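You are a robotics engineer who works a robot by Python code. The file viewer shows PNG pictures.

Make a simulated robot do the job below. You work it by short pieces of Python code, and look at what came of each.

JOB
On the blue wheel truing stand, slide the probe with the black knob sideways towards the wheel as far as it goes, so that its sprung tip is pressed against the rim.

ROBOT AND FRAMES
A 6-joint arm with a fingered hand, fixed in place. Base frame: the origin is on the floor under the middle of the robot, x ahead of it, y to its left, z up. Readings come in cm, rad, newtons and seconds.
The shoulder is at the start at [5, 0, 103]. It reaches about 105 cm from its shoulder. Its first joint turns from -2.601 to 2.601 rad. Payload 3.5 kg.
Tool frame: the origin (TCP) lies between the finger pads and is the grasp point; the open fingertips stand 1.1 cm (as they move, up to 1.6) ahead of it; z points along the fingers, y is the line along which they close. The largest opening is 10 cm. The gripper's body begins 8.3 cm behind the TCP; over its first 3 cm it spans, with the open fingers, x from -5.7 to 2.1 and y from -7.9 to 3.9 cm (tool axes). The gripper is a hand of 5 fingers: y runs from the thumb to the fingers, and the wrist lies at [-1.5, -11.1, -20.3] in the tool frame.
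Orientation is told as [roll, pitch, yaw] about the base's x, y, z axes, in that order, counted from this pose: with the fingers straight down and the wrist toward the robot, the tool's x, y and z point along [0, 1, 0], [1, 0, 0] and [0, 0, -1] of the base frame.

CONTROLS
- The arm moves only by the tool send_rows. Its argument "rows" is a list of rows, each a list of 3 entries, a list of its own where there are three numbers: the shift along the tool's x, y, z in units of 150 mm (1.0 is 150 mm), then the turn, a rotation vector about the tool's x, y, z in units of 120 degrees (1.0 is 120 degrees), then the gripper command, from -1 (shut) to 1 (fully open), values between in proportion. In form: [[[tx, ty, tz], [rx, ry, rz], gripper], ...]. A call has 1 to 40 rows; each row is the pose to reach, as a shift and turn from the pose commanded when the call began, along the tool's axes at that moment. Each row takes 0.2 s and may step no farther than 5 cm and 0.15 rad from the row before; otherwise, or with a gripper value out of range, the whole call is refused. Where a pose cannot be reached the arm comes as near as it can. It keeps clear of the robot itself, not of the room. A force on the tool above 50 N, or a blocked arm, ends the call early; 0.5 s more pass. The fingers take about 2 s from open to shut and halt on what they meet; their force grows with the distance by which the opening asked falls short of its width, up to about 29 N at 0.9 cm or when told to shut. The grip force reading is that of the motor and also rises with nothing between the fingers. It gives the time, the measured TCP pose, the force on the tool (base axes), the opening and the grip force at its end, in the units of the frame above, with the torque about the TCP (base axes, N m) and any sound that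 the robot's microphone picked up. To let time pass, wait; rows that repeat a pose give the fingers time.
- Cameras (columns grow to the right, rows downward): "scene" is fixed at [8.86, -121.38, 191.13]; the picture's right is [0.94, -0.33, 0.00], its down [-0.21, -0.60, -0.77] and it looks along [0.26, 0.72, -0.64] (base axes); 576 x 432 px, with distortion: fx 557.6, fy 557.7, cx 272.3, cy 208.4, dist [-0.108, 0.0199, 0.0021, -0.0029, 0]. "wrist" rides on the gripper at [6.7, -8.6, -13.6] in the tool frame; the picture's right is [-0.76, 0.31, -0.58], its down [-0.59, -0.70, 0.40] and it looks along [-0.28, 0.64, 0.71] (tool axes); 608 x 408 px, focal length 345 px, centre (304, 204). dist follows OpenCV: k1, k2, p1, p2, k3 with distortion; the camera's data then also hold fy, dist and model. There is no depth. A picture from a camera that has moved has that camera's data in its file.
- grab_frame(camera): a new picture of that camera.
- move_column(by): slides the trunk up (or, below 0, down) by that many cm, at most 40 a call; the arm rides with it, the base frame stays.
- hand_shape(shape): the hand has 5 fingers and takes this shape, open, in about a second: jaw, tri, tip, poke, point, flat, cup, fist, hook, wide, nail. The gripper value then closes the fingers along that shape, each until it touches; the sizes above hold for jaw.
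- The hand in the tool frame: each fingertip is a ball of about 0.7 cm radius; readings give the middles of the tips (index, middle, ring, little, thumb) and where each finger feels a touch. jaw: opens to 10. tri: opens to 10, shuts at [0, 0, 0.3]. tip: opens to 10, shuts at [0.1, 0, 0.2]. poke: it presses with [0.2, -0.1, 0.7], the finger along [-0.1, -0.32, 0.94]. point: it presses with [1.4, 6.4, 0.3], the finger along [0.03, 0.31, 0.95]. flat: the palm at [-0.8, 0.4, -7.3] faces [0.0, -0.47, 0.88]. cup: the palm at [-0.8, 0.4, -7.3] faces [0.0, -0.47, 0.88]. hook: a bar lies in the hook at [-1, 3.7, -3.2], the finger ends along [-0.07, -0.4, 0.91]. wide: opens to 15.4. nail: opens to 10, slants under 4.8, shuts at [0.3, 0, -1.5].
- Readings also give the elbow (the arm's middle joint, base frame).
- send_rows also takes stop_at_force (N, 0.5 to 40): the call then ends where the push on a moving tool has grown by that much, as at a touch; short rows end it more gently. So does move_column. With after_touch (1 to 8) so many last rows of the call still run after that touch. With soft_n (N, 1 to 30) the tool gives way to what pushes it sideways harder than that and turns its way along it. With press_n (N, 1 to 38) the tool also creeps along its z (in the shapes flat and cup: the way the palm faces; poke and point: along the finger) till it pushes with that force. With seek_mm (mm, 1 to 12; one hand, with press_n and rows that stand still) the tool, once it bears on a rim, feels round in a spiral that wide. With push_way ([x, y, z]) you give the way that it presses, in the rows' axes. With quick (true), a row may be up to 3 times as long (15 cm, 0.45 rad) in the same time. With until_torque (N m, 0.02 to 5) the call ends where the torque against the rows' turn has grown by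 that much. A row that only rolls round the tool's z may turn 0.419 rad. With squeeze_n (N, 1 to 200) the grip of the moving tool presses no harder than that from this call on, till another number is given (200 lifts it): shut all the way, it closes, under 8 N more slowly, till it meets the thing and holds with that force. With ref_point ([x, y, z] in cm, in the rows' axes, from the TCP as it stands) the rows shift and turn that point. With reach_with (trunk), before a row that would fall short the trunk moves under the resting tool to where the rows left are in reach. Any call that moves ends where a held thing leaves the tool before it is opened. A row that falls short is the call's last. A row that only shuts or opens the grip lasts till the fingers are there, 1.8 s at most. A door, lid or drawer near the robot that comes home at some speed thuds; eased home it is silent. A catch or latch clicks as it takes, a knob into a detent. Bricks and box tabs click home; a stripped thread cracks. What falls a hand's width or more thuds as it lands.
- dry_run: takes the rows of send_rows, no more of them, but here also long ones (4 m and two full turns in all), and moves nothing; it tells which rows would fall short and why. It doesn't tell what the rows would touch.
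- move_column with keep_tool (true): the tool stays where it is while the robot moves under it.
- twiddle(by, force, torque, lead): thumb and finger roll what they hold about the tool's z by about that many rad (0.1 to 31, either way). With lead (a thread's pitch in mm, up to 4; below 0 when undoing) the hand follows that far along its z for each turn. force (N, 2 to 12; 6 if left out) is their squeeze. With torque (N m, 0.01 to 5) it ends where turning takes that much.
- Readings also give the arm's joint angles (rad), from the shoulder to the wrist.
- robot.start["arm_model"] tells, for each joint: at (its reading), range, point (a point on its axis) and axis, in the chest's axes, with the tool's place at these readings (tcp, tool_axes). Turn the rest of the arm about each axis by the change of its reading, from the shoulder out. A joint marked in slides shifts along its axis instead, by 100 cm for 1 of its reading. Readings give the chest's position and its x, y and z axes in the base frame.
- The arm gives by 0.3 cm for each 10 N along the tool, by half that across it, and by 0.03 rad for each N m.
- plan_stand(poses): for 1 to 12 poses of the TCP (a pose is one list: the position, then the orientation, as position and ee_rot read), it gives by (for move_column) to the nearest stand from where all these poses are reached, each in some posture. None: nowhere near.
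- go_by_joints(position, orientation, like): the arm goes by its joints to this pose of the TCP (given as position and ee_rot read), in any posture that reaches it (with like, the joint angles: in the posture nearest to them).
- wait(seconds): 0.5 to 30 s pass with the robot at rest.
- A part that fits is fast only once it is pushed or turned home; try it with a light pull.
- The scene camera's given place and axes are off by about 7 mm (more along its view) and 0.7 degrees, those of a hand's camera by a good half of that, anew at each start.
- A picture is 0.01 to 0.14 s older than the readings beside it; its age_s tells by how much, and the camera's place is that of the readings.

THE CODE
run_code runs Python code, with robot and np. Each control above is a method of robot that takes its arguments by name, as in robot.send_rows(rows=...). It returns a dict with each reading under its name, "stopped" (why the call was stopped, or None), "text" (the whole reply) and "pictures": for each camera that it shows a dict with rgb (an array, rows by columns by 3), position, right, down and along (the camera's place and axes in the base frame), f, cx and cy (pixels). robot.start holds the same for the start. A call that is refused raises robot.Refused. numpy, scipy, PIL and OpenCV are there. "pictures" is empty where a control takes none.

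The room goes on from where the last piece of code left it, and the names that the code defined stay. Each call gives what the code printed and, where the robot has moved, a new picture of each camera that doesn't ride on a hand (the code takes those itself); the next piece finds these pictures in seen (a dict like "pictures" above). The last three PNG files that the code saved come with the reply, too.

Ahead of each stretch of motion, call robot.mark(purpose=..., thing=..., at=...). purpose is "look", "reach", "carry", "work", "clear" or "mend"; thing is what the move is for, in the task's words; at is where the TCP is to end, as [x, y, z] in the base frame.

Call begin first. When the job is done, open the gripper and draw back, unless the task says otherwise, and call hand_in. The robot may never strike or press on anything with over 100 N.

Request:
begin()

```text
The code runs in /workdir/runs/start0.
clock: 0.0
position: [74.92, -7.15, 123.92]
ee_rot: [-0.001, 0.0, -0.001]
contact_force: [-0.5, -0.6, 0.2]
ft_torque: [-0.02, -0.02, 0.05]
finger_gap: 9.98
finger_force: 0.0
shape: jaw
fingertips: [[0.61, 5.54, 0.03], [-1.14, 5.7, 0.46], [-2.74, 5.68, 0.04], [-4.33, 5.32, -2.13], [-0.01, -5.75, 0.33]]
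joint angles: [0.148, 2.18, 0.0, 0.243, 0.089, -1.539, -0.12]
elbow: [55.71, -7.65, 138.51]
trunk travel left (down, up): [-52.5, 18.5]
chest position: [0.01, 0.09, 102.99]
chest axes: [[1.0, 0.0, -0.0008], [0.0, 1.0, -0.0005], [0.0008, 0.0005, 1.0]]
at 0 s; pictures: scene
```

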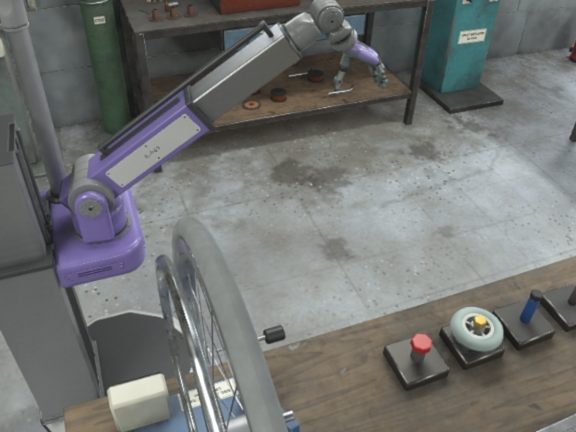

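```python
import numpy as np, cv2
from PIL import Image
print({k:v for k,v in robot.start.items() if k not in('pictures',)})
s=robot.grab_frame(camera='scene'); w=robot.grab_frame(camera='wrist')
for n,r in (('scene',s),('wrist',w)):
    p=r['pictures'][n]
    print({k:v for k,v in p.items() if k!='rgb'})
    Image.fromarray(p['rgb']).resize((p['rgb'].shape[1]*2,p['rgb'].shape[0]*2),Image.LANCZOS).save(n+'0.png')
S0=s['pictures']['scene'];W0=w['pictures']['wrist']
Image.fromarray(S0['rgb'][200:432,80:380]).resize((1200,928),Image.LANCZOS).save('crop0.png')
```

```text
{'stopped': None, 'text': 'clock: 0.0\nposition: [74.92, -7.15, 123.92]\nee_rot: [-0.001, 0.0, -0.001]\ncontact_force: [-0.5, -0.6, 0.2]\nft_torque: [-0.02, -0.02, 0.05]\nfinger_gap: 9.98\nfinger_force: 0.0\nshape: jaw\nfingertips: [[0.61, 5.54, 0.03], [-1.14, 5.7, 0.46], [-2.74, 5.68, 0.04], [-4.33, 5.32, -2.13], [-0.01, -5.75, 0.33]]\njoint angles: [0.148, 2.18, 0.0, 0.243, 0.089, -1.539, -0.12]\nelbow: [55.71, -7.65, 138.51]\ntrunk travel left (down, up): [-52.5, 18.5]\nchest position: [0.01, 0.09, 102.99]\nchest axes: [[1.0, 0.0, -0.0008], [0.0, 1.0, -0.0005], [0.0008, 0.0005, 1.0]]', 'clock': 0.0, 'position': [74.92, -7.15, 123.92], 'ee_rot': [-0.001, 0.0, -0.001], 'contact_force': [-0.5, -0.6, 0.2], 'ft_torque': [-0.02, -0.02, 0.05], 'finger_gap': 9.98, 'finger_force': 0.0, 'shape': 'jaw', 'fingertips': [[0.61, 5.54, 0.03], [-1.14, 5.7, 0.46], [-2.74, 5.68, 0.04], [-4.33, 5.32, -2.13], [-0.01, -5.75, 0.33]], 'joint angles': [0.148, 2.18, 0.0, 0.243, 0.089, -1.539, -0.12], 'elbow': [55.71, -7.65, 138.51], 'trunk travel left (down, up)': [-52.5, 18.5], 'chest position': [0.01, 0.09, 102.99], 'chest axes': [[1.0, 0.0, -0.0008], [0.0, 1.0, -0.0005], [0.0008, 0.0005, 1.0]], 'arm_model': {'at': [0.14783, 2.17904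, 0.0, 0.24243, 0.08866, -1.53868, -0.12078], 'range': [[-2.56563, 2.56563], [0.66323, 2.40855], [0.0, 0.0], [0.0, 0.33161], [-2.86234, 2.86234], [-2.00713, 2.00713], [-3.00197, 3.00197]], 'point': [[4.92, -0.04, -12.96], [4.91, -0.05, 0.04], [34.12, -4.41, 20.63], [55.41, -7.58, 35.64], [55.41, -7.58, 35.64], [63.52, -8.79, 41.37], [67.44, -8.79, 36.18]], 'axis': [[0.0008, 0.0005, -1.0], [-0.1472, -0.9891, -0.0006], [0.0, 0.0, 0.0], [0.8112, -0.1211, 0.5721], [0.8112, -0.1211, 0.5721], [-0.0965, -0.9926, -0.0732], [0.6025, 0.0003, -0.7981]], 'slides': [False, False, False, True, False, False, False], 'tcp': [74.66, -7.29, 21.08], 'tool_axes': [[0.0004, 1.0, 0.0007], [1.0, -0.0004, 0.0009], [0.0009, 0.0007, -1.0]]}}
{'position': array([   8.86, -121.38,  191.13]), 'right': array([ 0.943 , -0.3329,  0.    ]), 'down': array([-0.2132, -0.6041, -0.7678]), 'along': array([ 0.2556,  0.7241, -0.6406]), 'f': 557.6, 'cx': 272.3, 'cy': 208.4, 'fy': 557.7, 'dist': array([-0.108 ,  0.0199,  0.0021, -0.0029,  0.    ]), 'model': 'radial', 'age_s': 0.082}
{'position': array([ 66.38,  -0.51, 137.57]), 'right': array([ 0.3074, -0.7573,  0.5761]), 'down': array([-0.7033, -0.5887, -0.3985]), 'along': array([ 0.641 , -0.2826, -0.7136]), 'f': 345.1, 'cx': 304.0, 'cy': 204.0, 'age_s': 0.019}
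at 0 s; pictures: scene0.png, wrist0.png, crop0.png
```

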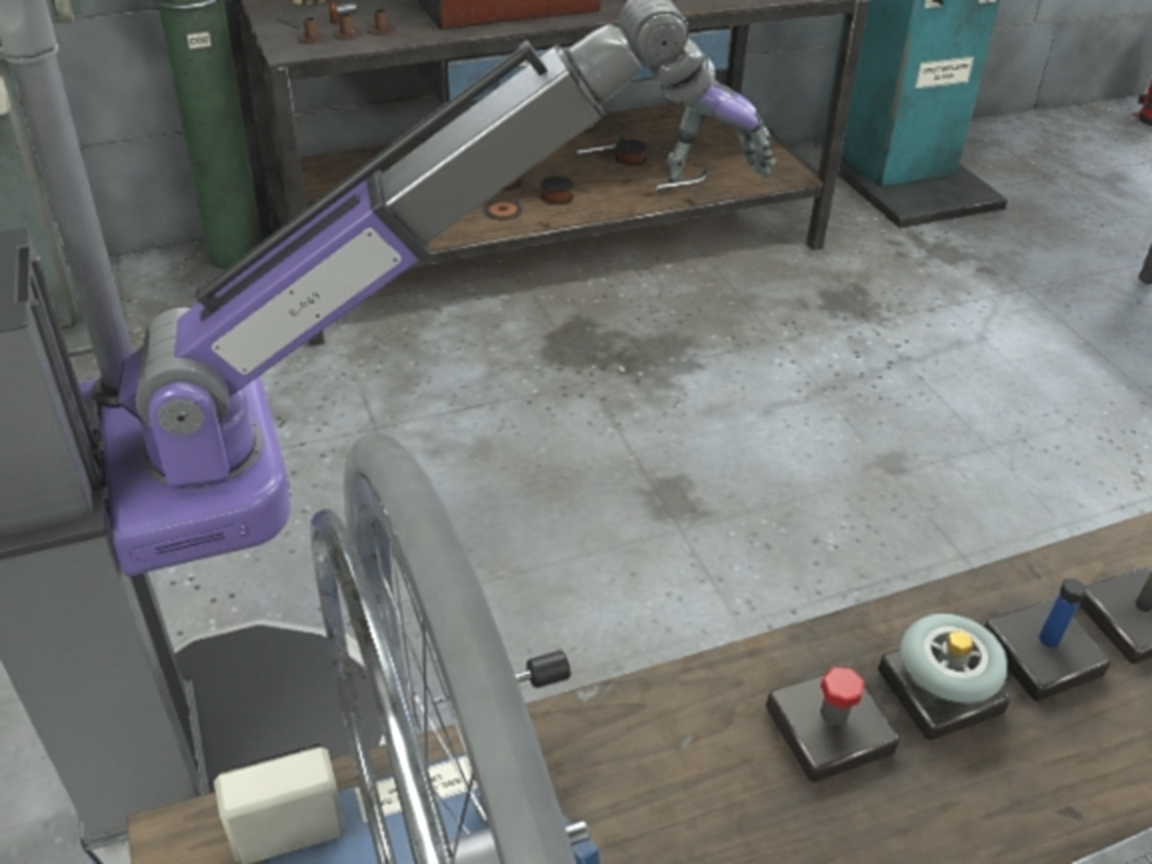

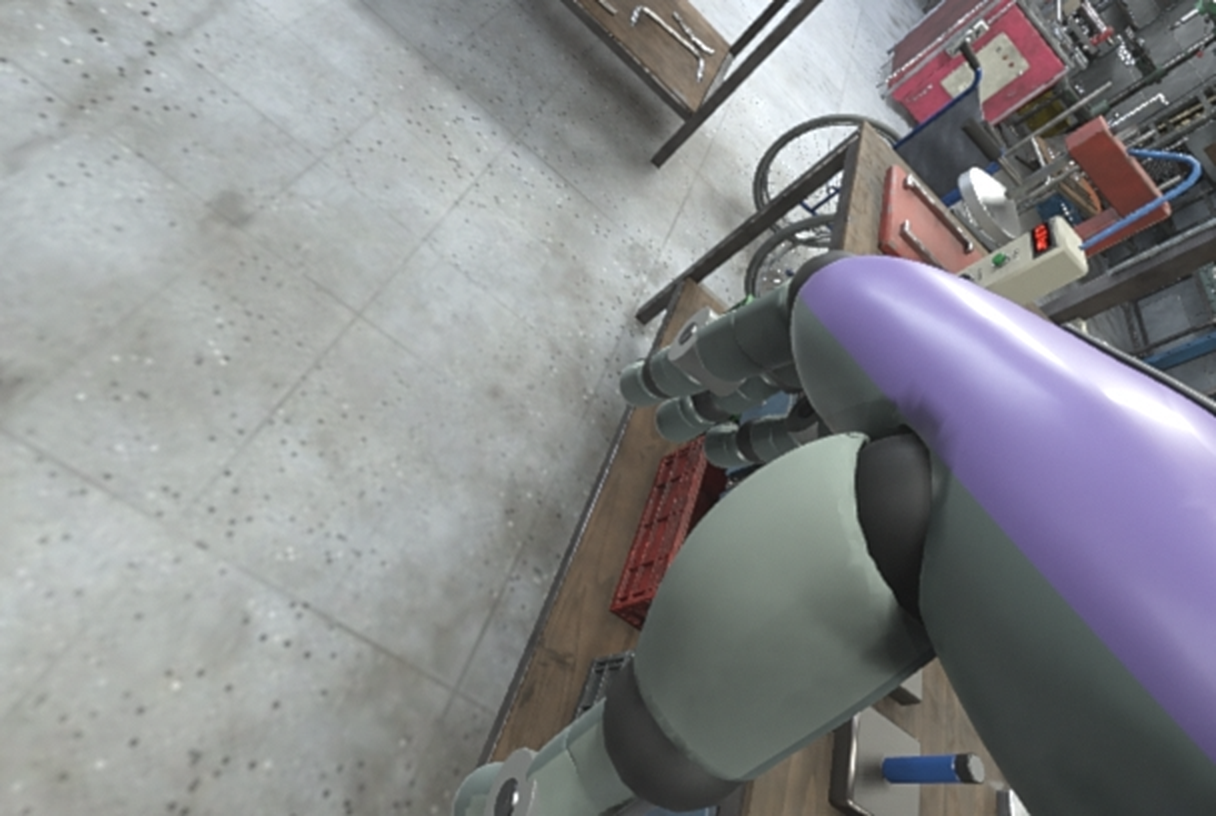

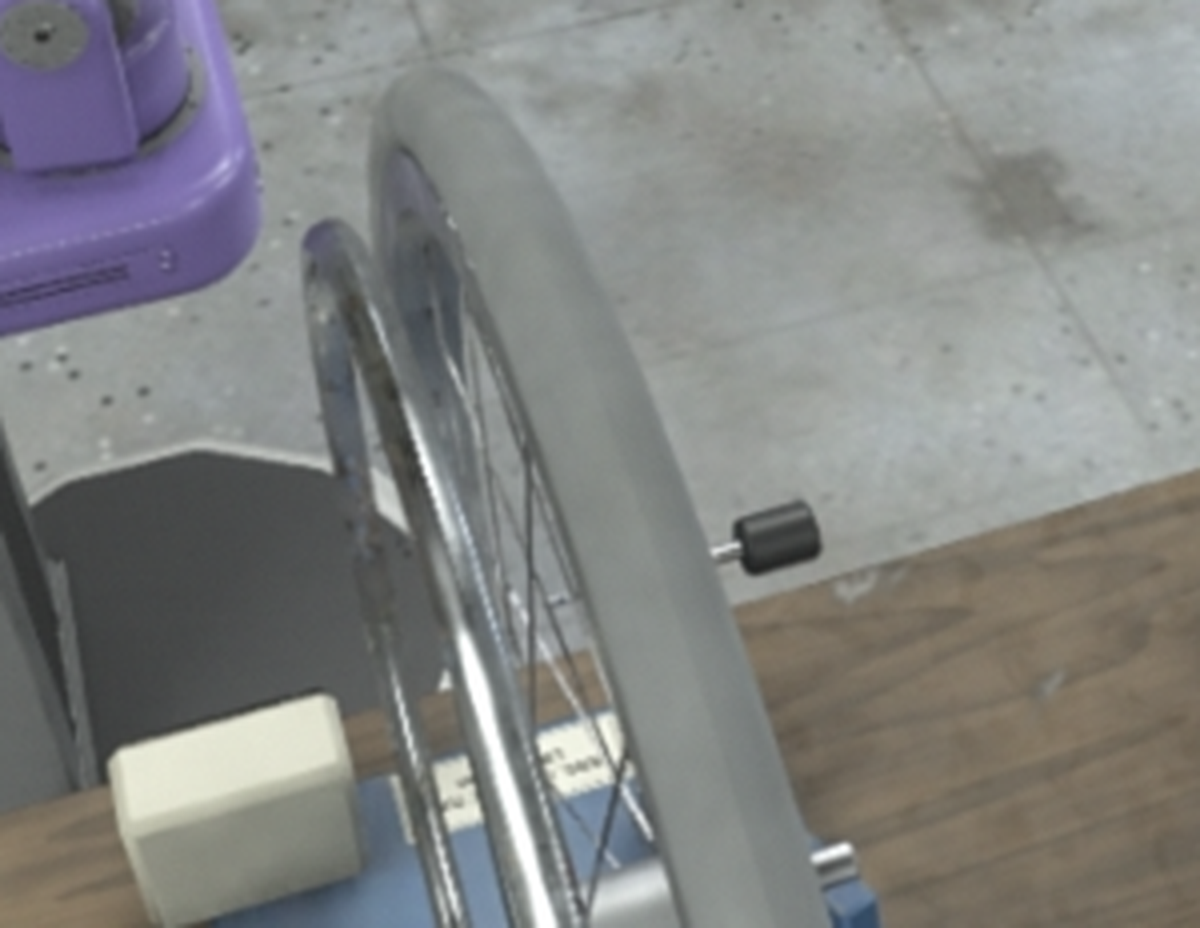

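```python
from scipy.spatial.transform import Rotation as Rot
np.set_printoptions(precision=3,suppress=True)
def ray(p,u,v):
    if 'dist' in p and p.get('dist') is not None:
        K=np.array([[p['f'],0,p['cx']],[0,p.get('fy',p['f']),p['cy']],[0,0,1]])
        x,y=cv2.undistortPoints(np.array([[[u,v]]],float),K,np.array(p['dist'],float))[0,0]
    else: x,y=(u-p['cx'])/p['f'],(v-p['cy'])/p['f']
    d=x*np.array(p['right'])+y*np.array(p['down'])+np.array(p['along'])
    return np.array(p['position'],float),d/np.linalg.norm(d)
def proj(p,X):
    X=np.atleast_2d(np.array(X,float))-p['position']
    c=np.stack([X@p['right'],X@p['down'],X@p['along']],1)
    if 'dist' in p and p.get('dist') is not None:
        K=np.array([[p['f'],0,p['cx']],[0,p.get('fy',p['f']),p['cy']],[0,0,1]])
        return cv2.projectPoints(c,np.zeros(3),np.zeros(3),K,np.array(p['dist'],float))[0][:,0]
    return np.stack([p['cx']+p['f']*c[:,0]/c[:,2],p['cy']+p['f']*c[:,1]/c[:,2]],1)
def onz(p,u,v,z):
    o,d=ray(p,u,v);return o+d*(z-o[2])/d[2]
def tri(rs):
    A=np.zeros((3,3));b=np.zeros(3)
    for o,d in rs:
        M=np.eye(3)-np.outer(d,d);A+=M;b+=M@o
    X=np.linalg.solve(A,b)
    return X,[float(np.linalg.norm(np.cross(X-o,d))) for o,d in rs]
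print('blue top',tri([ray(S0,536.5,294),ray(W0,486,384)]))
print('blue bottom',tri([ray(S0,525,319),ray(W0,443,385)]))
for z in (75,80,85,90,95,100,105,110):
    print(z,'knob',onz(S0,274,334,z),'edge',onz(S0,300,342,z),onz(S0,570,258,z),'corner',onz(S0,65,408,z), 'axle',onz(S0,288,415,z))
print(ray(S0,274,334))
Image.fromarray(S0['rgb'][300:432,200:340]).resize((1120,1056),Image.BICUBIC).save('crop0.png')
Image.fromarray(W0['rgb'][280:408,240:608]).resize((1472,512),Image.BICUBIC).save('crop1.png')
```

```text
blue top (array([ 93.786, -63.844,  97.524]), [0.7248737386125849, 0.7248737386126177])
blue bottom (array([ 93.852, -63.792,  88.387]), [0.6396166459098692, 0.6396166459098793])
75 knob [ 38.871 -37.74   75.   ] edge [ 44.247 -42.327  75.   ] [132.806 -42.248  75.   ] corner [-13.97 -42.1   75.  ] axle [ 34.234 -60.383  75.   ]
80 knob [ 37.579 -41.341  80.   ] edge [ 42.723 -45.731  80.   ] [127.47  -45.655  80.   ] corner [-12.987 -45.513  80.   ] axle [ 33.141 -63.009  80.   ]
85 knob [ 36.287 -44.942  85.   ] edge [ 41.2   -49.135  85.   ] [122.133 -49.062  85.   ] corner [-12.004 -48.927  85.   ] axle [ 32.049 -65.635  85.   ]
90 knob [ 34.995 -48.543  90.   ] edge [ 39.676 -52.538  90.   ] [116.797 -52.469  90.   ] corner [-11.022 -52.34   90.   ] axle [ 30.956 -68.262  90.   ]
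95 knob [ 33.703 -52.145  95.   ] edge [ 38.152 -55.942  95.   ] [111.46  -55.876  95.   ] corner [-10.039 -55.753  95.   ] axle [ 29.864 -70.888  95.   ]
100 knob [ 32.411 -55.746 100.   ] edge [ 36.629 -59.346 100.   ] [106.124 -59.283 100.   ] corner [ -9.056 -59.167 100.   ] axle [ 28.771 -73.514 100.   ]
105 knob [ 31.118 -59.347 105.   ] edge [ 35.105 -62.749 105.   ] [100.787 -62.69  105.   ] corner [ -8.073 -62.58  105.   ] axle [ 27.679 -76.14  105.   ]
110 knob [ 29.826 -62.948 110.   ] edge [ 33.582 -66.153 110.   ] [ 95.451 -66.097 110.   ] corner [ -7.09  -65.994 110.   ] axle [ 26.586 -78.767 110.   ]
(array([   8.86, -121.38,  191.13]), array([ 0.205,  0.572, -0.794]))
at 0 s; pictures: crop0.png, crop1.png
```

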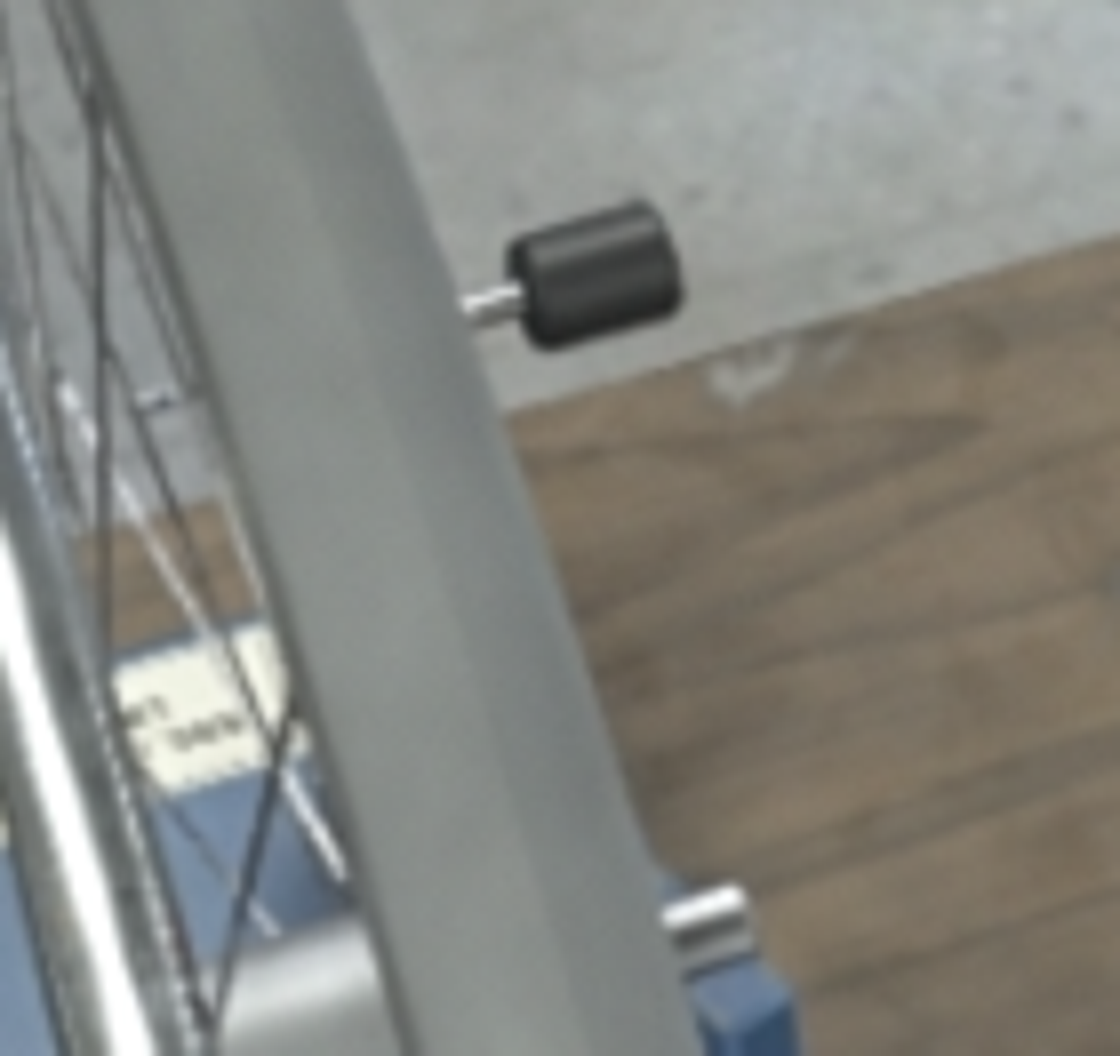

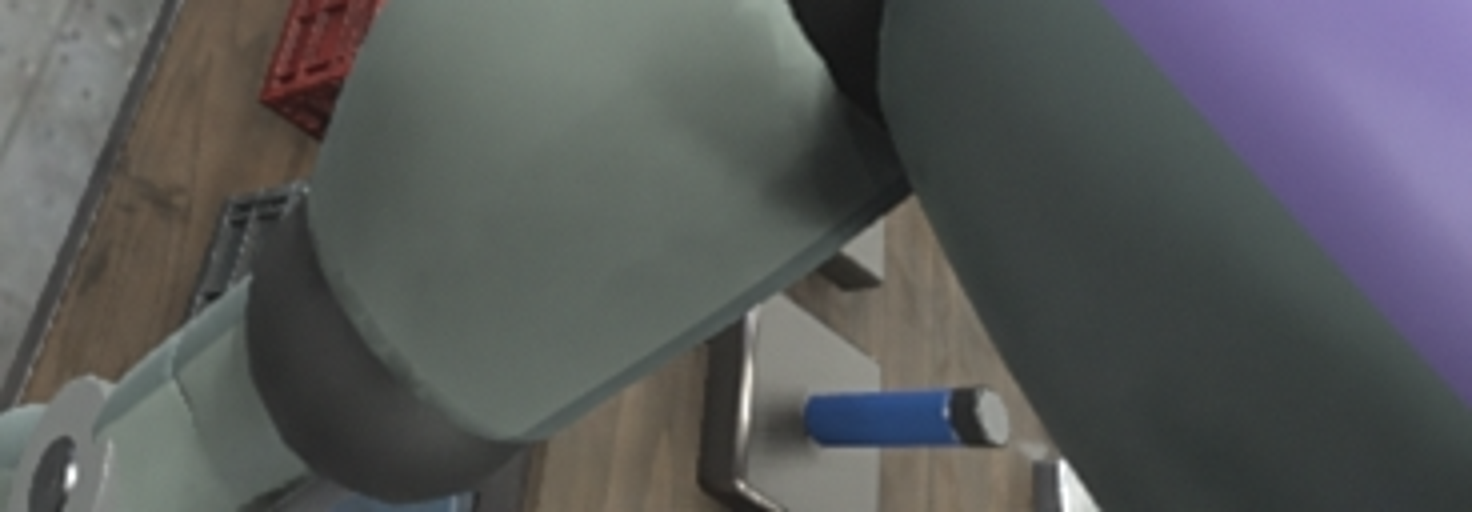

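```python
from scipy.optimize import least_squares
AM=robot.start['arm_model']
R0=np.array([[0,1,0],[1,0,0],[0,0,-1]],float).T
def Rof(e): return Rot.from_euler('xyz',e).as_matrix()@R0
def eof(R): return Rot.from_matrix(R@R0.T).as_euler('xyz')
CH=np.array(robot.start['chest position'])
def fk(q):
    R=np.eye(3);t=np.zeros(3);pts=[]
    for i in range(7):
        a=np.array(AM['axis'][i]);p=np.array(AM['point'][i]);dq=q[i]-AM['at'][i]
        pts.append(R@p+t+CH)
        if np.linalg.norm(a)<.1: continue
        a=a/np.linalg.norm(a)
        if AM['slides'][i]: t=t+R@(a*dq*100)
        else:
            Ri=Rot.from_rotvec(a*dq).as_matrix();t=t+R@(p-Ri@p);R=R@Ri
    return R@np.array(AM['tcp'])+t+CH,R@np.array(AM['tool_axes']).T,pts
def ik(P,R,q0):
    idx=[0,1,3,4,5,6]
    def f(x):
        q=np.zeros(7);q[idx]=x;p,r,_=fk(q)
        return np.r_[p-P,30*Rot.from_matrix(r@R.T).as_rotvec()]
    s=least_squares(f,np.array(q0)[idx]);q=np.zeros(7);q[idx]=s.x
    return q,np.abs(s.fun).max()
fd=np.array([-0.1,-0.32,0.94]);fd/=np.linalg.norm(fd)
def pushR(phi,tilt=0):
    # finger along -x, back of the hand rolled by phi from 'above' toward the robot's side
    Ra=Rot.align_vectors([[-1,0,0],[0,0,-1]],[fd,[0,0.6,0.8]],weights=[1e6,1])[0].as_matrix()
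    return Rot.from_rotvec([-phi,0,0]).as_matrix()@Rot.from_rotvec([0,-tilt,0]).as_matrix()@Ra
q0=robot.start['joint angles']
for tilt in (0,15):
  for phi in (0,30,45,60,75,90):
    R=pushR(np.radians(phi),np.radians(tilt))
    for X in ([38,-61,107.5],[28,-61,107.5]):
        q,e=ik(np.array(X),R,[0.8,1.8,0,0.2,0.8,-1.5,0])
        print(tilt,phi,X[0],q,round(e,3),'wrist',fk(q)[2][5],'cam',np.array(X)+R@[6.7,-8.6,-13.6],'rot',np.degrees(Rot.from_matrix(R@R0.T).magnitude()).round(),'f',R@fd)
# wheel fit for several depths
out=np.array([(470,75),(545,170),(600,290),(660,430),(720,570),(780,740),(812,840),(430,65),(385,95),(370,160),(372,240)])/4+[80,200]
th=np.linspace(0,2*np.pi,1440)
for Rw in (26,28.5,30):
    def f(x):
        C=np.c_[np.full_like(th,x[0]),x[1]+Rw*np.cos(th),x[2]+Rw*np.sin(th)]
        r=[]
        for u,v in out:
            o,d=ray(S0,u,v);r.append(np.linalg.norm(np.cross(C-o,d),axis=1).min()-x[3])
        o,d=ray(S0,288,415);k=(x[2]-o[2])/d[2];r.append(o[1]+k*d[1]-x[1])
        return r
    s=least_squares(f,[19,-84,121,1.8]);print(Rw,s.x,np.abs(s.fun).max())
```

```text
0 0 38 [ 0.914  1.837  0.     0.343 -0.559 -2.15  -1.03 ] 0.0 wrist [ 53.408 -62.877 124.737] cam [ 48.723 -54.504 119.609] rot 71.0 f [-1. -0. -0.]
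0 0 28 [ 1.022  1.857  0.     0.289 -0.591 -2.11  -1.145] 0.0 wrist [ 43.408 -62.877 124.737] cam [ 38.723 -54.504 119.609] rot 71.0 f [-1. -0. -0.]
0 30 38 [ 0.84   1.844  0.     0.274 -0.801 -1.83  -0.776] 0.0 wrist [ 53.407 -54.006 123.366] cam [ 48.723 -49.32  114.739] rot 77.0 f [-1. -0. -0.]
0 30 28 [ 0.952  1.868  0.     0.214 -0.791 -1.77  -0.872] 0.0 wrist [ 43.408 -54.006 123.366] cam [ 38.723 -49.32  114.739] rot 77.0 f [-1. -0. -0.]
0 45 38 [ 0.803  1.823  0.     0.241 -0.954 -1.685 -0.618] 0.0 wrist [ 53.407 -50.138 121.016] cam [ 48.723 -47.845 111.469] rot 83.0 f [-1. -0. -0.]
0 45 28 [ 0.917  1.848  0.     0.177 -0.93  -1.611 -0.703] 0.0 wrist [ 43.407 -50.138 121.016] cam [ 38.723 -47.845 111.469] rot 83.0 f [-1. -0. -0.]
0 60 38 [ 0.77   1.785  0.     0.211 -1.132 -1.562 -0.431] 0.0 wrist [ 53.407 -47.01  117.744] cam [ 48.723 -47.266 107.929] rot 90.0 f [-1. -0. -0.]
0 60 28 [ 0.885  1.808  0.     0.145 -1.102 -1.472 -0.501] 0.0 wrist [ 43.407 -47.01  117.744] cam [ 38.723 -47.266 107.929] rot 90.0 f [-1. -0. -0.]
0 75 38 [ 0.747  1.732  0.     0.189 -1.335 -1.473 -0.215] 0.0 wrist [ 53.406 -44.835 113.774] cam [ 48.723 -47.623 104.36 ] rot 100.0 f [-1. -0. -0.]
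0 75 28 [ 0.862  1.751  0.     0.121 -1.309 -1.368 -0.262] 0.0 wrist [ 43.406 -44.835 113.774] cam [ 38.723 -47.623 104.36 ] rot 100.0 f [-1. -0. -0.]
0 90 38 [ 0.735  1.667  0.     0.176 -1.558 -1.43   0.023] 0.0 wrist [ 53.406 -43.761 109.377] cam [ 48.723 -48.891 101.004] rot 110.0 f [-1. -0.  0.]
0 90 28 [ 0.85   1.679  0.     0.106 -1.544 -1.316  0.009] 0.0 wrist [ 43.406 -43.761 109.377] cam [ 38.723 -48.891 101.004] rot 110.0 f [-1. -0.  0.]
15 0 38 [ 0.966  1.888  0.     0.325 -0.31  -2.061 -0.967] 0.0 wrist [ 48.421 -62.877 128.138] cam [ 45.224 -54.504 121.972] rot 56.0 f [-0.966 -0.    -0.259]
15 0 28 [ 1.081  1.909  0.     0.276 -0.331 -2.047 -1.092] 0.0 wrist [ 38.422 -62.877 128.138] cam [ 35.224 -54.504 121.972] rot 56.0 f [-0.966 -0.    -0.259]
15 30 38 [ 0.877  1.9    0.     0.239 -0.591 -1.689 -0.802] 0.0 wrist [ 48.421 -52.306 126.311] cam [ 45.224 -48.139 116.785] rot 63.0 f [-0.966 -0.129 -0.224]
15 30 28 [ 1.001  1.929  0.     0.184 -0.561 -1.649 -0.916] 0.0 wrist [ 38.421 -52.306 126.311] cam [ 35.224 -48.139 116.785] rot 63.0 f [-0.966 -0.129 -0.224]
15 45 38 [ 0.832  1.876  0.     0.197 -0.766 -1.509 -0.672] 0.0 wrist [ 48.421 -47.734 123.42 ] cam [ 45.224 -46.174 113.14 ] rot 70.0 f [-0.966 -0.183 -0.183]
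15 45 28 [ 0.959  1.907  0.     0.138 -0.716 -1.451 -0.782] 0.0 wrist [ 38.421 -47.734 123.42 ] cam [ 35.224 -46.174 113.14 ] rot 70.0 f [-0.966 -0.183 -0.183]
15 60 38 [ 0.792  1.83   0.     0.161 -0.976 -1.347 -0.498] 0.0 wrist [ 48.42  -44.065 119.444] cam [ 45.224 -45.219 109.11 ] rot 80.0 f [-0.966 -0.224 -0.129]
15 60 28 [ 0.921  1.859  0.     0.098 -0.914 -1.264 -0.598] 0.0 wrist [ 38.421 -44.065 119.444] cam [ 35.224 -45.219 109.11 ] rot 80.0 f [-0.966 -0.224 -0.129]
15 75 38 [ 0.763  1.761  0.     0.133 -1.23  -1.221 -0.271] 0.0 wrist [ 48.42  -41.551 114.654] cam [ 45.224 -45.34  104.971] rot 90.0 f [-0.966 -0.25  -0.067]
15 75 28 [ 0.893  1.785  0.     0.067 -1.174 -1.111 -0.344] 0.0 wrist [ 38.42  -41.551 114.654] cam [ 35.224 -45.34  104.971] rot 90.0 f [-0.966 -0.25  -0.067]
15 90 38 [ 0.749  1.677  0.     0.117 -1.525 -1.156  0.005] 0.0 wrist [ 48.419 -40.361 109.377] cam [ 45.224 -46.528 101.004] rot 102.0 f [-0.966 -0.259  0.   ]
15 90 28 [ 0.879  1.691  0.     0.049 -1.499 -1.028 -0.019] 0.0 wrist [ 38.419 -40.361 109.377] cam [ 35.224 -46.528 101.004] rot 102.0 f [-0.966 -0.259  0.   ]
26 [ 15.036 -91.965 134.961   0.615] 0.5172859431996921
28.5 [ 15.998 -93.505 137.94    1.422] 0.6581240149694675
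30 [ 16.071 -91.626 134.281   1.166] 0.87088498096071
at 0 s; pictures: none, as the robot has not moved
```

```python
cur=dict(P=np.array(robot.start['position']),R=Rof(robot.start['ee_rot']))
def rows_for(poses,g):
    P,R=cur['P'],cur['R']
    return [[(R.T@(p-P)/15).tolist(),(Rot.from_matrix(R.T@r).as_rotvec()/np.radians(120)).tolist(),float(g)] for p,r in poses]
def ease(n):
    t=np.arange(1,n+1)/n
    return 0.5*(0.5-0.5*np.cos(np.pi*t))+0.5*(3*t**2-2*t**3)
def path(P1,R1,n,ctrl=None,s=None):
    P,R=cur['P'],cur['R'];rv=Rot.from_matrix(R.T@R1).as_rotvec();o=[]
    for t in (ease(n) if s is None else s):
        p=P+(P1-P)*t if ctrl is None else (1-t)**2*P+2*t*(1-t)*np.array(ctrl)+t*t*P1
        o.append((p,R@Rot.from_rotvec(rv*t).as_matrix()))
    return o
def camat(P,R):
    return dict(position=P+R@[6.7,-8.6,-13.6],right=R@[-0.76,0.31,-0.58],down=R@[-0.59,-0.70,0.40],along=R@[-0.28,0.64,0.71],f=345,cx=304,cy=204)
RP=pushR(np.radians(50),np.radians(8))
cands=[onz(S0,274,334,z) for z in (95,100,107,115,122)]
for PV in ([48,-45,114],[46,-48,113],[50,-50,114]):
    PV=np.array(PV,float);print(PV,proj(camat(PV,RP),cands).round().tolist(),proj(camat(PV,RP),np.array(cands)-[11,0,0]).round().tolist())
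PV=np.array([47,-48,114.])
ps=path(PV,RP,20)
q=q0
for p,r in ps:
    q,e=ik(p,r,q);print(p,q,round(e,2))
print(robot.dry_run(rows=rows_for(ps,1))['text'])
```

```text
[ 48. -45. 114.] [[136.0, 210.0], [185.0, 249.0], [246.0, 297.0], [307.0, 345.0], [354.0, 381.0]] [[98.0, 281.0], [144.0, 312.0], [202.0, 352.0], [260.0, 392.0], [305.0, 423.0]]
[ 46. -48. 113.] [[119.0, 204.0], [175.0, 247.0], [243.0, 300.0], [310.0, 352.0], [360.0, 392.0]] [[80.0, 282.0], [131.0, 317.0], [195.0, 360.0], [259.0, 403.0], [307.0, 436.0]]
[ 50. -50. 114.] [[77.0, 230.0], [134.0, 271.0], [205.0, 323.0], [275.0, 373.0], [327.0, 411.0]] [[42.0, 305.0], [95.0, 338.0], [161.0, 380.0], [227.0, 421.0], [278.0, 453.0]]
[ 74.733  -7.424 123.854] [ 0.148  2.176  0.     0.243  0.08  -1.542 -0.121] 0.0
[ 74.187  -8.222 123.66 ] [ 0.154  2.177  0.     0.243  0.062 -1.56  -0.126] 0.0
[ 73.311  -9.504 123.348] [ 0.165  2.179  0.     0.241  0.034 -1.588 -0.134] 0.0
[ 72.135 -11.225 122.931] [ 0.179  2.18   0.     0.24  -0.004 -1.624 -0.147] 0.0
[ 70.694 -13.333 122.419] [ 0.197  2.179  0.     0.238 -0.053 -1.665 -0.165] 0.0
[ 69.027 -15.772 121.826] [ 0.217  2.176  0.     0.236 -0.111 -1.707 -0.189] 0.0
[ 67.176 -18.481 121.168] [ 0.241  2.171  0.     0.233 -0.177 -1.749 -0.218] 0.0
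[ 65.183 -21.396 120.46 ] [ 0.267  2.161  0.     0.231 -0.252 -1.786 -0.254] 0.0
[ 63.095 -24.451 119.719] [ 0.295  2.148  0.     0.228 -0.332 -1.817 -0.293] 0.0
[ 60.96  -27.575 118.96 ] [ 0.325  2.131  0.     0.225 -0.417 -1.839 -0.334] 0.0
[ 58.825 -30.699 118.201] [ 0.357  2.11   0.     0.222 -0.504 -1.852 -0.376] 0.0
[ 56.737 -33.754 117.46 ] [ 0.389  2.086  0.     0.219 -0.59  -1.856 -0.414] 0.0
[ 54.744 -36.669 116.752] [ 0.421  2.06   0.     0.217 -0.672 -1.853 -0.448] 0.0
[ 52.893 -39.378 116.094] [ 0.452  2.034  0.     0.215 -0.749 -1.843 -0.476] 0.0
[ 51.226 -41.817 115.501] [ 0.482  2.008  0.     0.214 -0.817 -1.83  -0.497] 0.0
[ 49.785 -43.925 114.989] [ 0.508  1.984  0.     0.214 -0.876 -1.816 -0.511] 0.0
[ 48.609 -45.646 114.572] [ 0.53   1.964  0.     0.214 -0.924 -1.803 -0.521] 0.0
[ 47.733 -46.928 114.26 ] [ 0.547  1.948  0.     0.214 -0.959 -1.792 -0.527] 0.0
[ 47.187 -47.726 114.066] [ 0.557  1.938  0.     0.214 -0.982 -1.785 -0.529] 0.0
[ 47. -48. 114.] [ 0.561  1.935  0.     0.214 -0.989 -1.783 -0.53 ] 0.0
every row is in reach
fingertips at the last pose, as now bent (base frame): [[49.4, -51.8, 110.8], [49.0, -53.1, 111.9], [49.1, -54.0, 113.4], [50.6, -54.0, 115.5], [44.0, -43.9, 116.8]]
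at 0 s; pictures: scene
```

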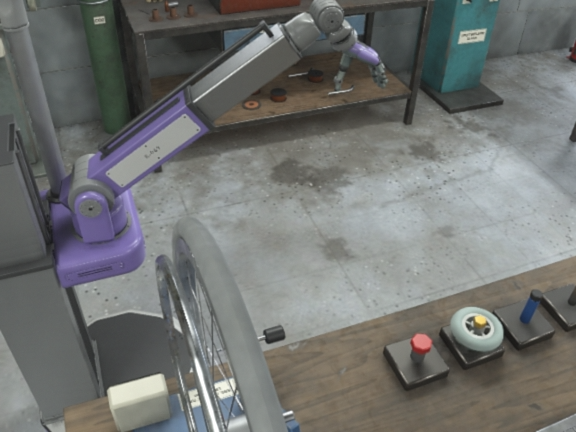

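```python
robot.mark(purpose='reach',thing='black knob of the probe',at=PV.tolist())
r=robot.hand_shape(shape='poke');print(r['text'])
def go(poses,g=1,**kw):
    r=robot.send_rows(rows=rows_for(poses,g),**kw)
    if r['stopped'] is None: cur['P'],cur['R']=poses[-1][0].copy(),poses[-1][1].copy()
    else: cur['P'],cur['R']=np.array(r['position']),Rof(r['ee_rot'])
    print(r['stopped']);print(r['text']);return r
PV=np.array([46,-46,113.])
robot.mark(purpose='reach',thing='black knob of the probe',at=PV.tolist())
r=go(path(PV,RP,18))
def snap(tag):
    w=robot.grab_frame(camera='wrist')['pictures']['wrist'];s=robot.grab_frame(camera='scene')['pictures']['scene']
    Image.fromarray(w['rgb']).resize((1216,816),Image.LANCZOS).save(f'wrist{tag}.png')
    return w,s
W1,S1=snap(1)
```

```text
clock: 1.6
position: [74.89, -7.16, 123.93]
ee_rot: [-0.001, 0.002, -0.001]
contact_force: [-0.3, -0.1, 0.6]
ft_torque: [0.02, 0.01, 0.0]
finger_gap: 0.0
finger_force: 0.1
shape: poke
fingertips: [[0.18, 0.81, 0.22], [-1.03, -0.98, -2.8], [-2.45, -1.28, -3.32], [-3.7, -1.29, -3.75], [1.12, 0.15, -3.51]]
joint angles: [0.148, 2.18, 0.0, 0.243, 0.087, -1.539, -0.12]
elbow: [55.71, -7.65, 138.51]
trunk travel left (down, up): [-52.5, 18.5]
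chest position: [-0.0, 0.09, 102.99]
chest axes: [[1.0, 0.0, -0.0008], [0.0, 1.0, -0.0005], [0.0008, 0.0005, 1.0]]
None
clock: 6.2
position: [45.87, -46.03, 113.04]
ee_rot: [-1.159, 0.522, -1.029]
contact_force: [1.3, 0.3, -0.1]
ft_torque: [0.0, -0.01, 0.02]
finger_gap: 0.0
finger_force: 0.0
shape: poke
fingertips: [[0.28, 0.24, 0.09], [-0.89, -1.23, -3.18], [-2.39, -1.74, -4.11], [-3.48, -1.58, -4.78], [0.73, -0.32, -3.9]]
joint angles: [0.545, 1.934, 0.0, 0.192, -0.993, -1.794, -0.524]
elbow: [50.73, -27.65, 123.55]
joints allow a turn about the tool's z of: [1.745, -0.349]
trunk travel left (down, up): [-52.5, 18.5]
chest position: [-0.02, -0.01, 103.0]
chest axes: [[1.0, 0.0, -0.0006], [0.0, 1.0, 0.0002], [0.0006, -0.0002, 1.0]]
at 6 s; pictures: scene, wrist1.png
```

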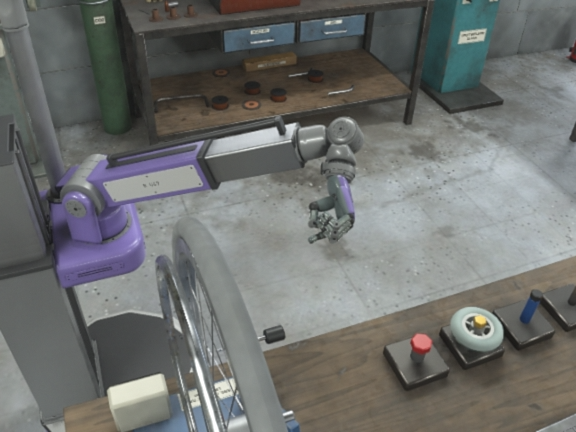

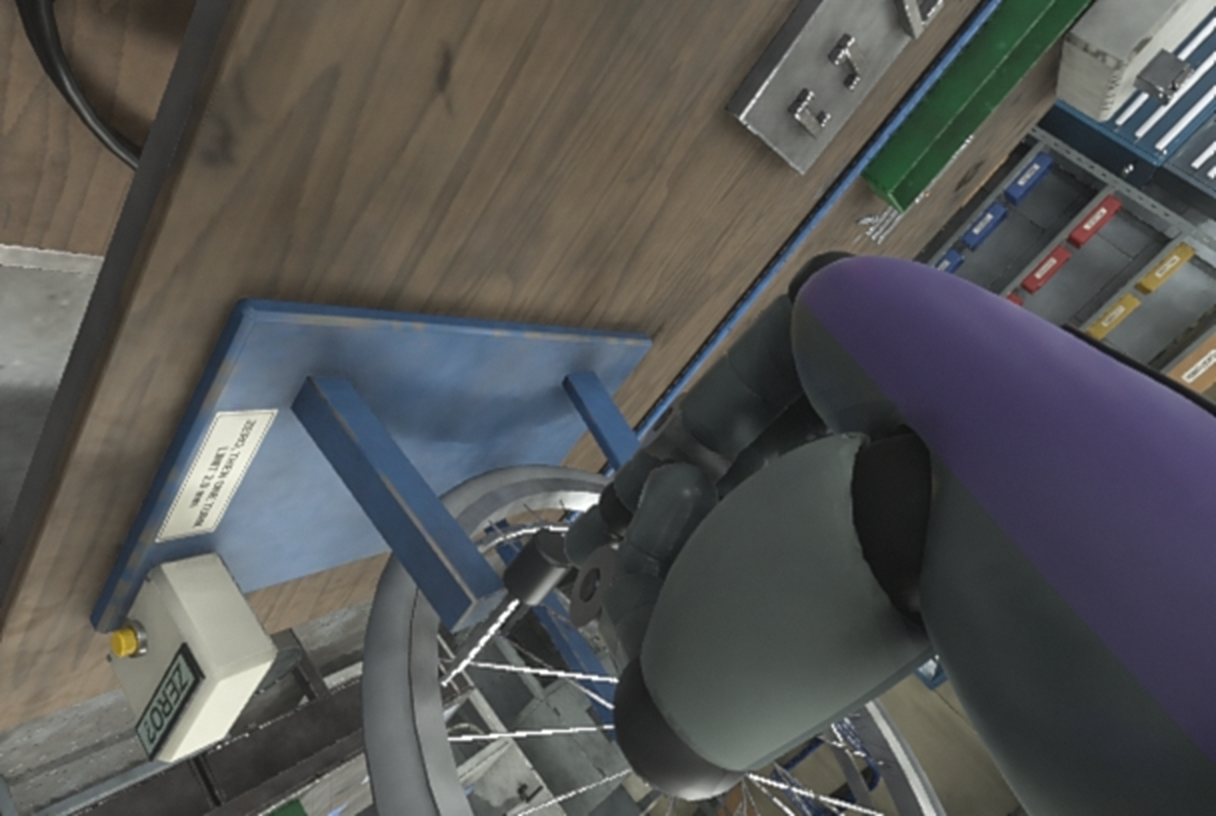

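```python
def crop(p,x0,y0,x1,y1,k,name,pts=None,gamma=1):
    a=(255*(p['rgb'][y0:y1,x0:x1]/255.)**gamma).astype(np.uint8)
    im=np.array(Image.fromarray(a).resize(((x1-x0)*k,(y1-y0)*k),Image.BICUBIC))
    if pts is not None:
        for u,v in pts: cv2.circle(im,(int((u-x0+.5)*k),int((v-y0+.5)*k)),2,(255,0,0),-1)
    Image.fromarray(im).save(name)
crop(W1,190,240,320,370,8,'c1.png',gamma=.7)
crop(S1,210,200,370,370,6,'c2.png',gamma=.8)
print({k:v for k,v in W1.items() if k!='rgb'})
print(tri([ray(S1,274,334),ray(W1,270,283)]))
print(tri([ray(S1,265,337),ray(W1,258,299)]))
```

```text
{'position': array([ 54.94, -31.58, 116.72]), 'right': array([ 0.569, -0.505,  0.649]), 'down': array([-0.731,  0.05 ,  0.68 ]), 'along': array([-0.376, -0.862, -0.341]), 'f': 345.1, 'cx': 304.0, 'cy': 204.0, 'age_s': 0.038}
(array([ 31.23 , -61.692, 107.359]), [0.9421662490817814, 0.9421662490817939])
(array([ 29.081, -61.647, 107.496]), [0.549187581920352, 0.5491875819203548])
at 6 s; pictures: c1.png, c2.png
```

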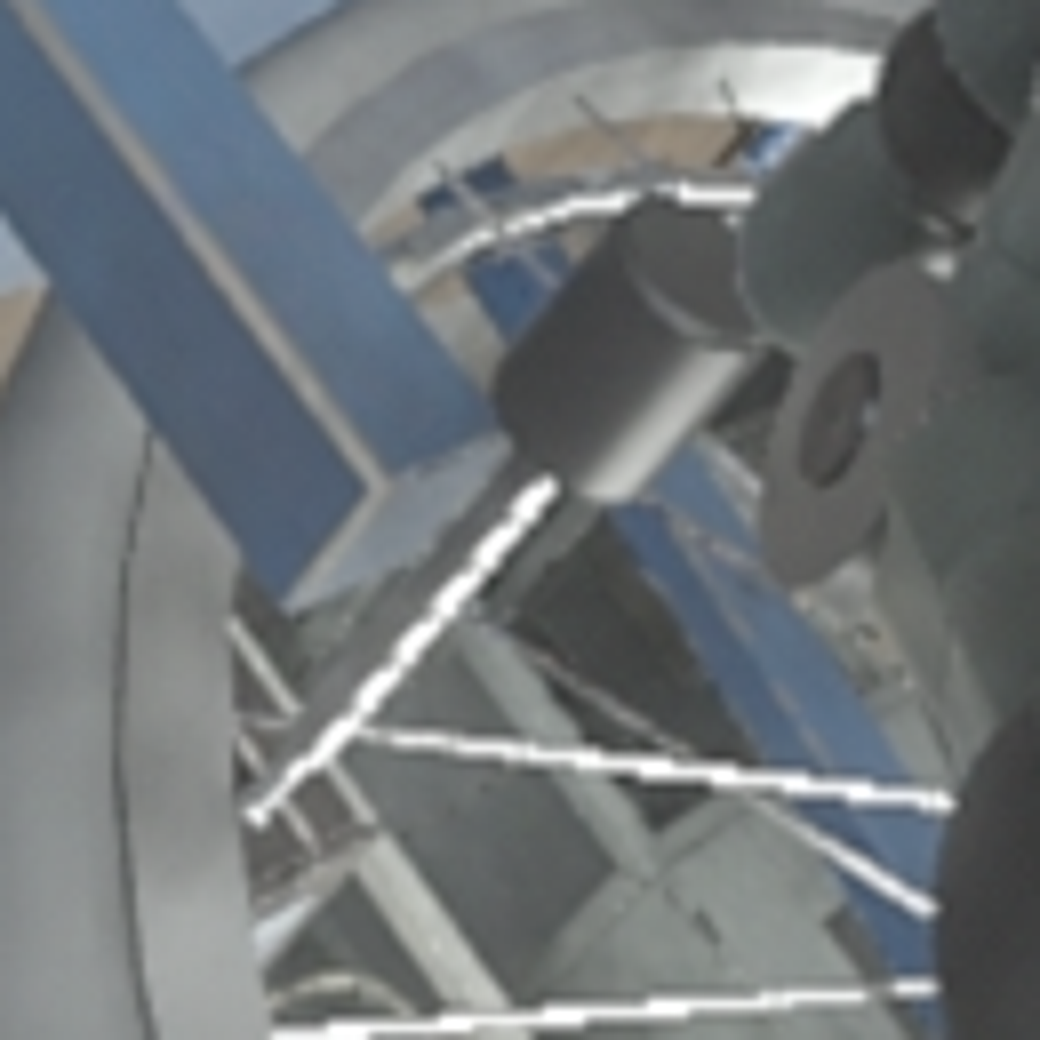

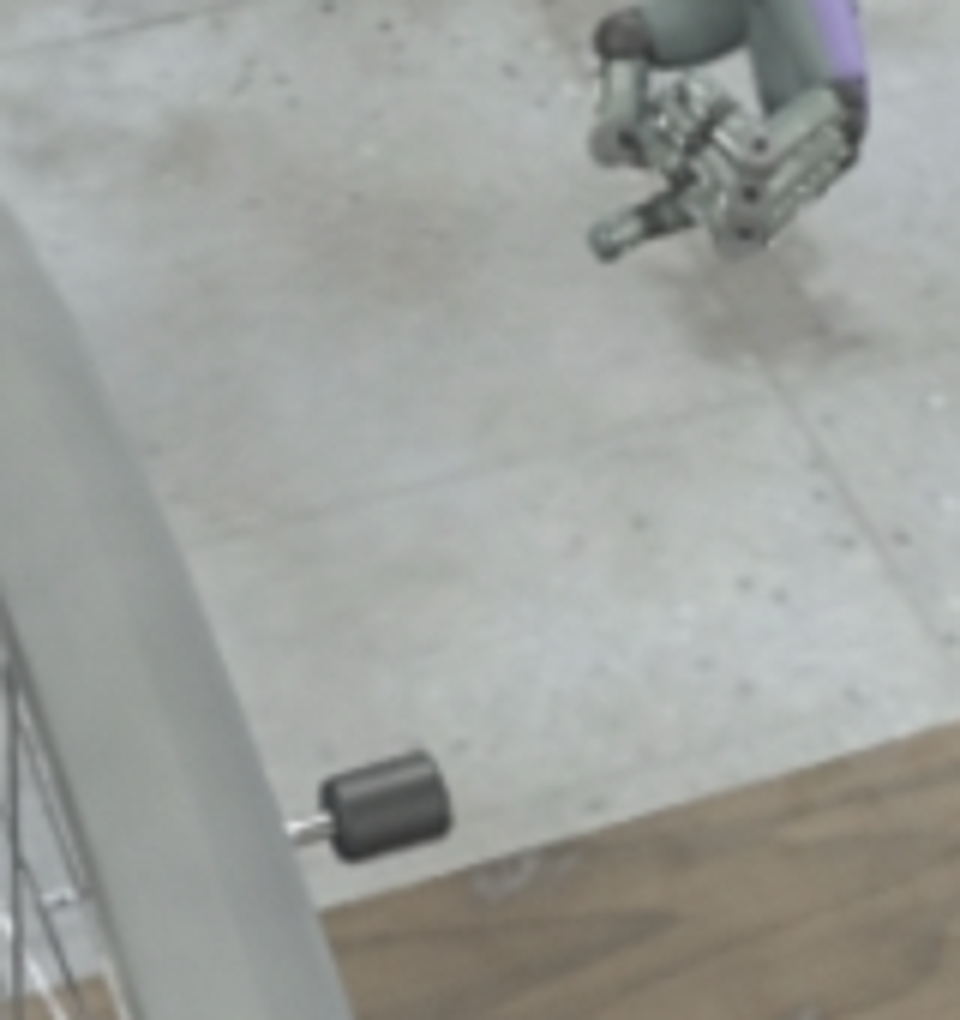

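```python
P1=np.array(r['position']);R1=Rof(r['ee_rot']);tip1=P1+R1@np.array(r['fingertips'][0])
print('tip',tip1,proj(S1,tip1),proj(W1,tip1))
print('start tips',proj(S0,np.array(robot.start['position'])+np.array(robot.start['fingertips'])@Rof(robot.start['ee_rot']).T))
st=np.array(robot.start['position'])+np.array(robot.start['fingertips'])@Rof(robot.start['ee_rot']).T
crop(S0,320,40,400,100,12,'c1.png',proj(S0,st),.8)
allt=P1+np.array(r['fingertips'])@R1.T
crop(S1,295,195,365,255,12,'c2.png',proj(S1,allt),.8)
crop(W1,240,240,330,320,12,'c3.png',proj(W1,allt),.6)
print('shoulder',proj(S1,fk(r['joint angles'])[2][1]),'wrist',proj(S1,fk(r['joint angles'])[2][5]))
```

```text
tip [ 45.927 -46.068 112.667] [[320.439 241.773]] [[295.187 266.22 ]]
start tips [[383.797  82.665]
 [387.359  87.009]
 [390.483  88.315]
 [393.359  83.65 ]
 [345.901  91.116]]
shoulder [[101.925 189.741]] wrist [[353.66  138.055]]
at 6 s; pictures: c1.png, c2.png, c3.png
```

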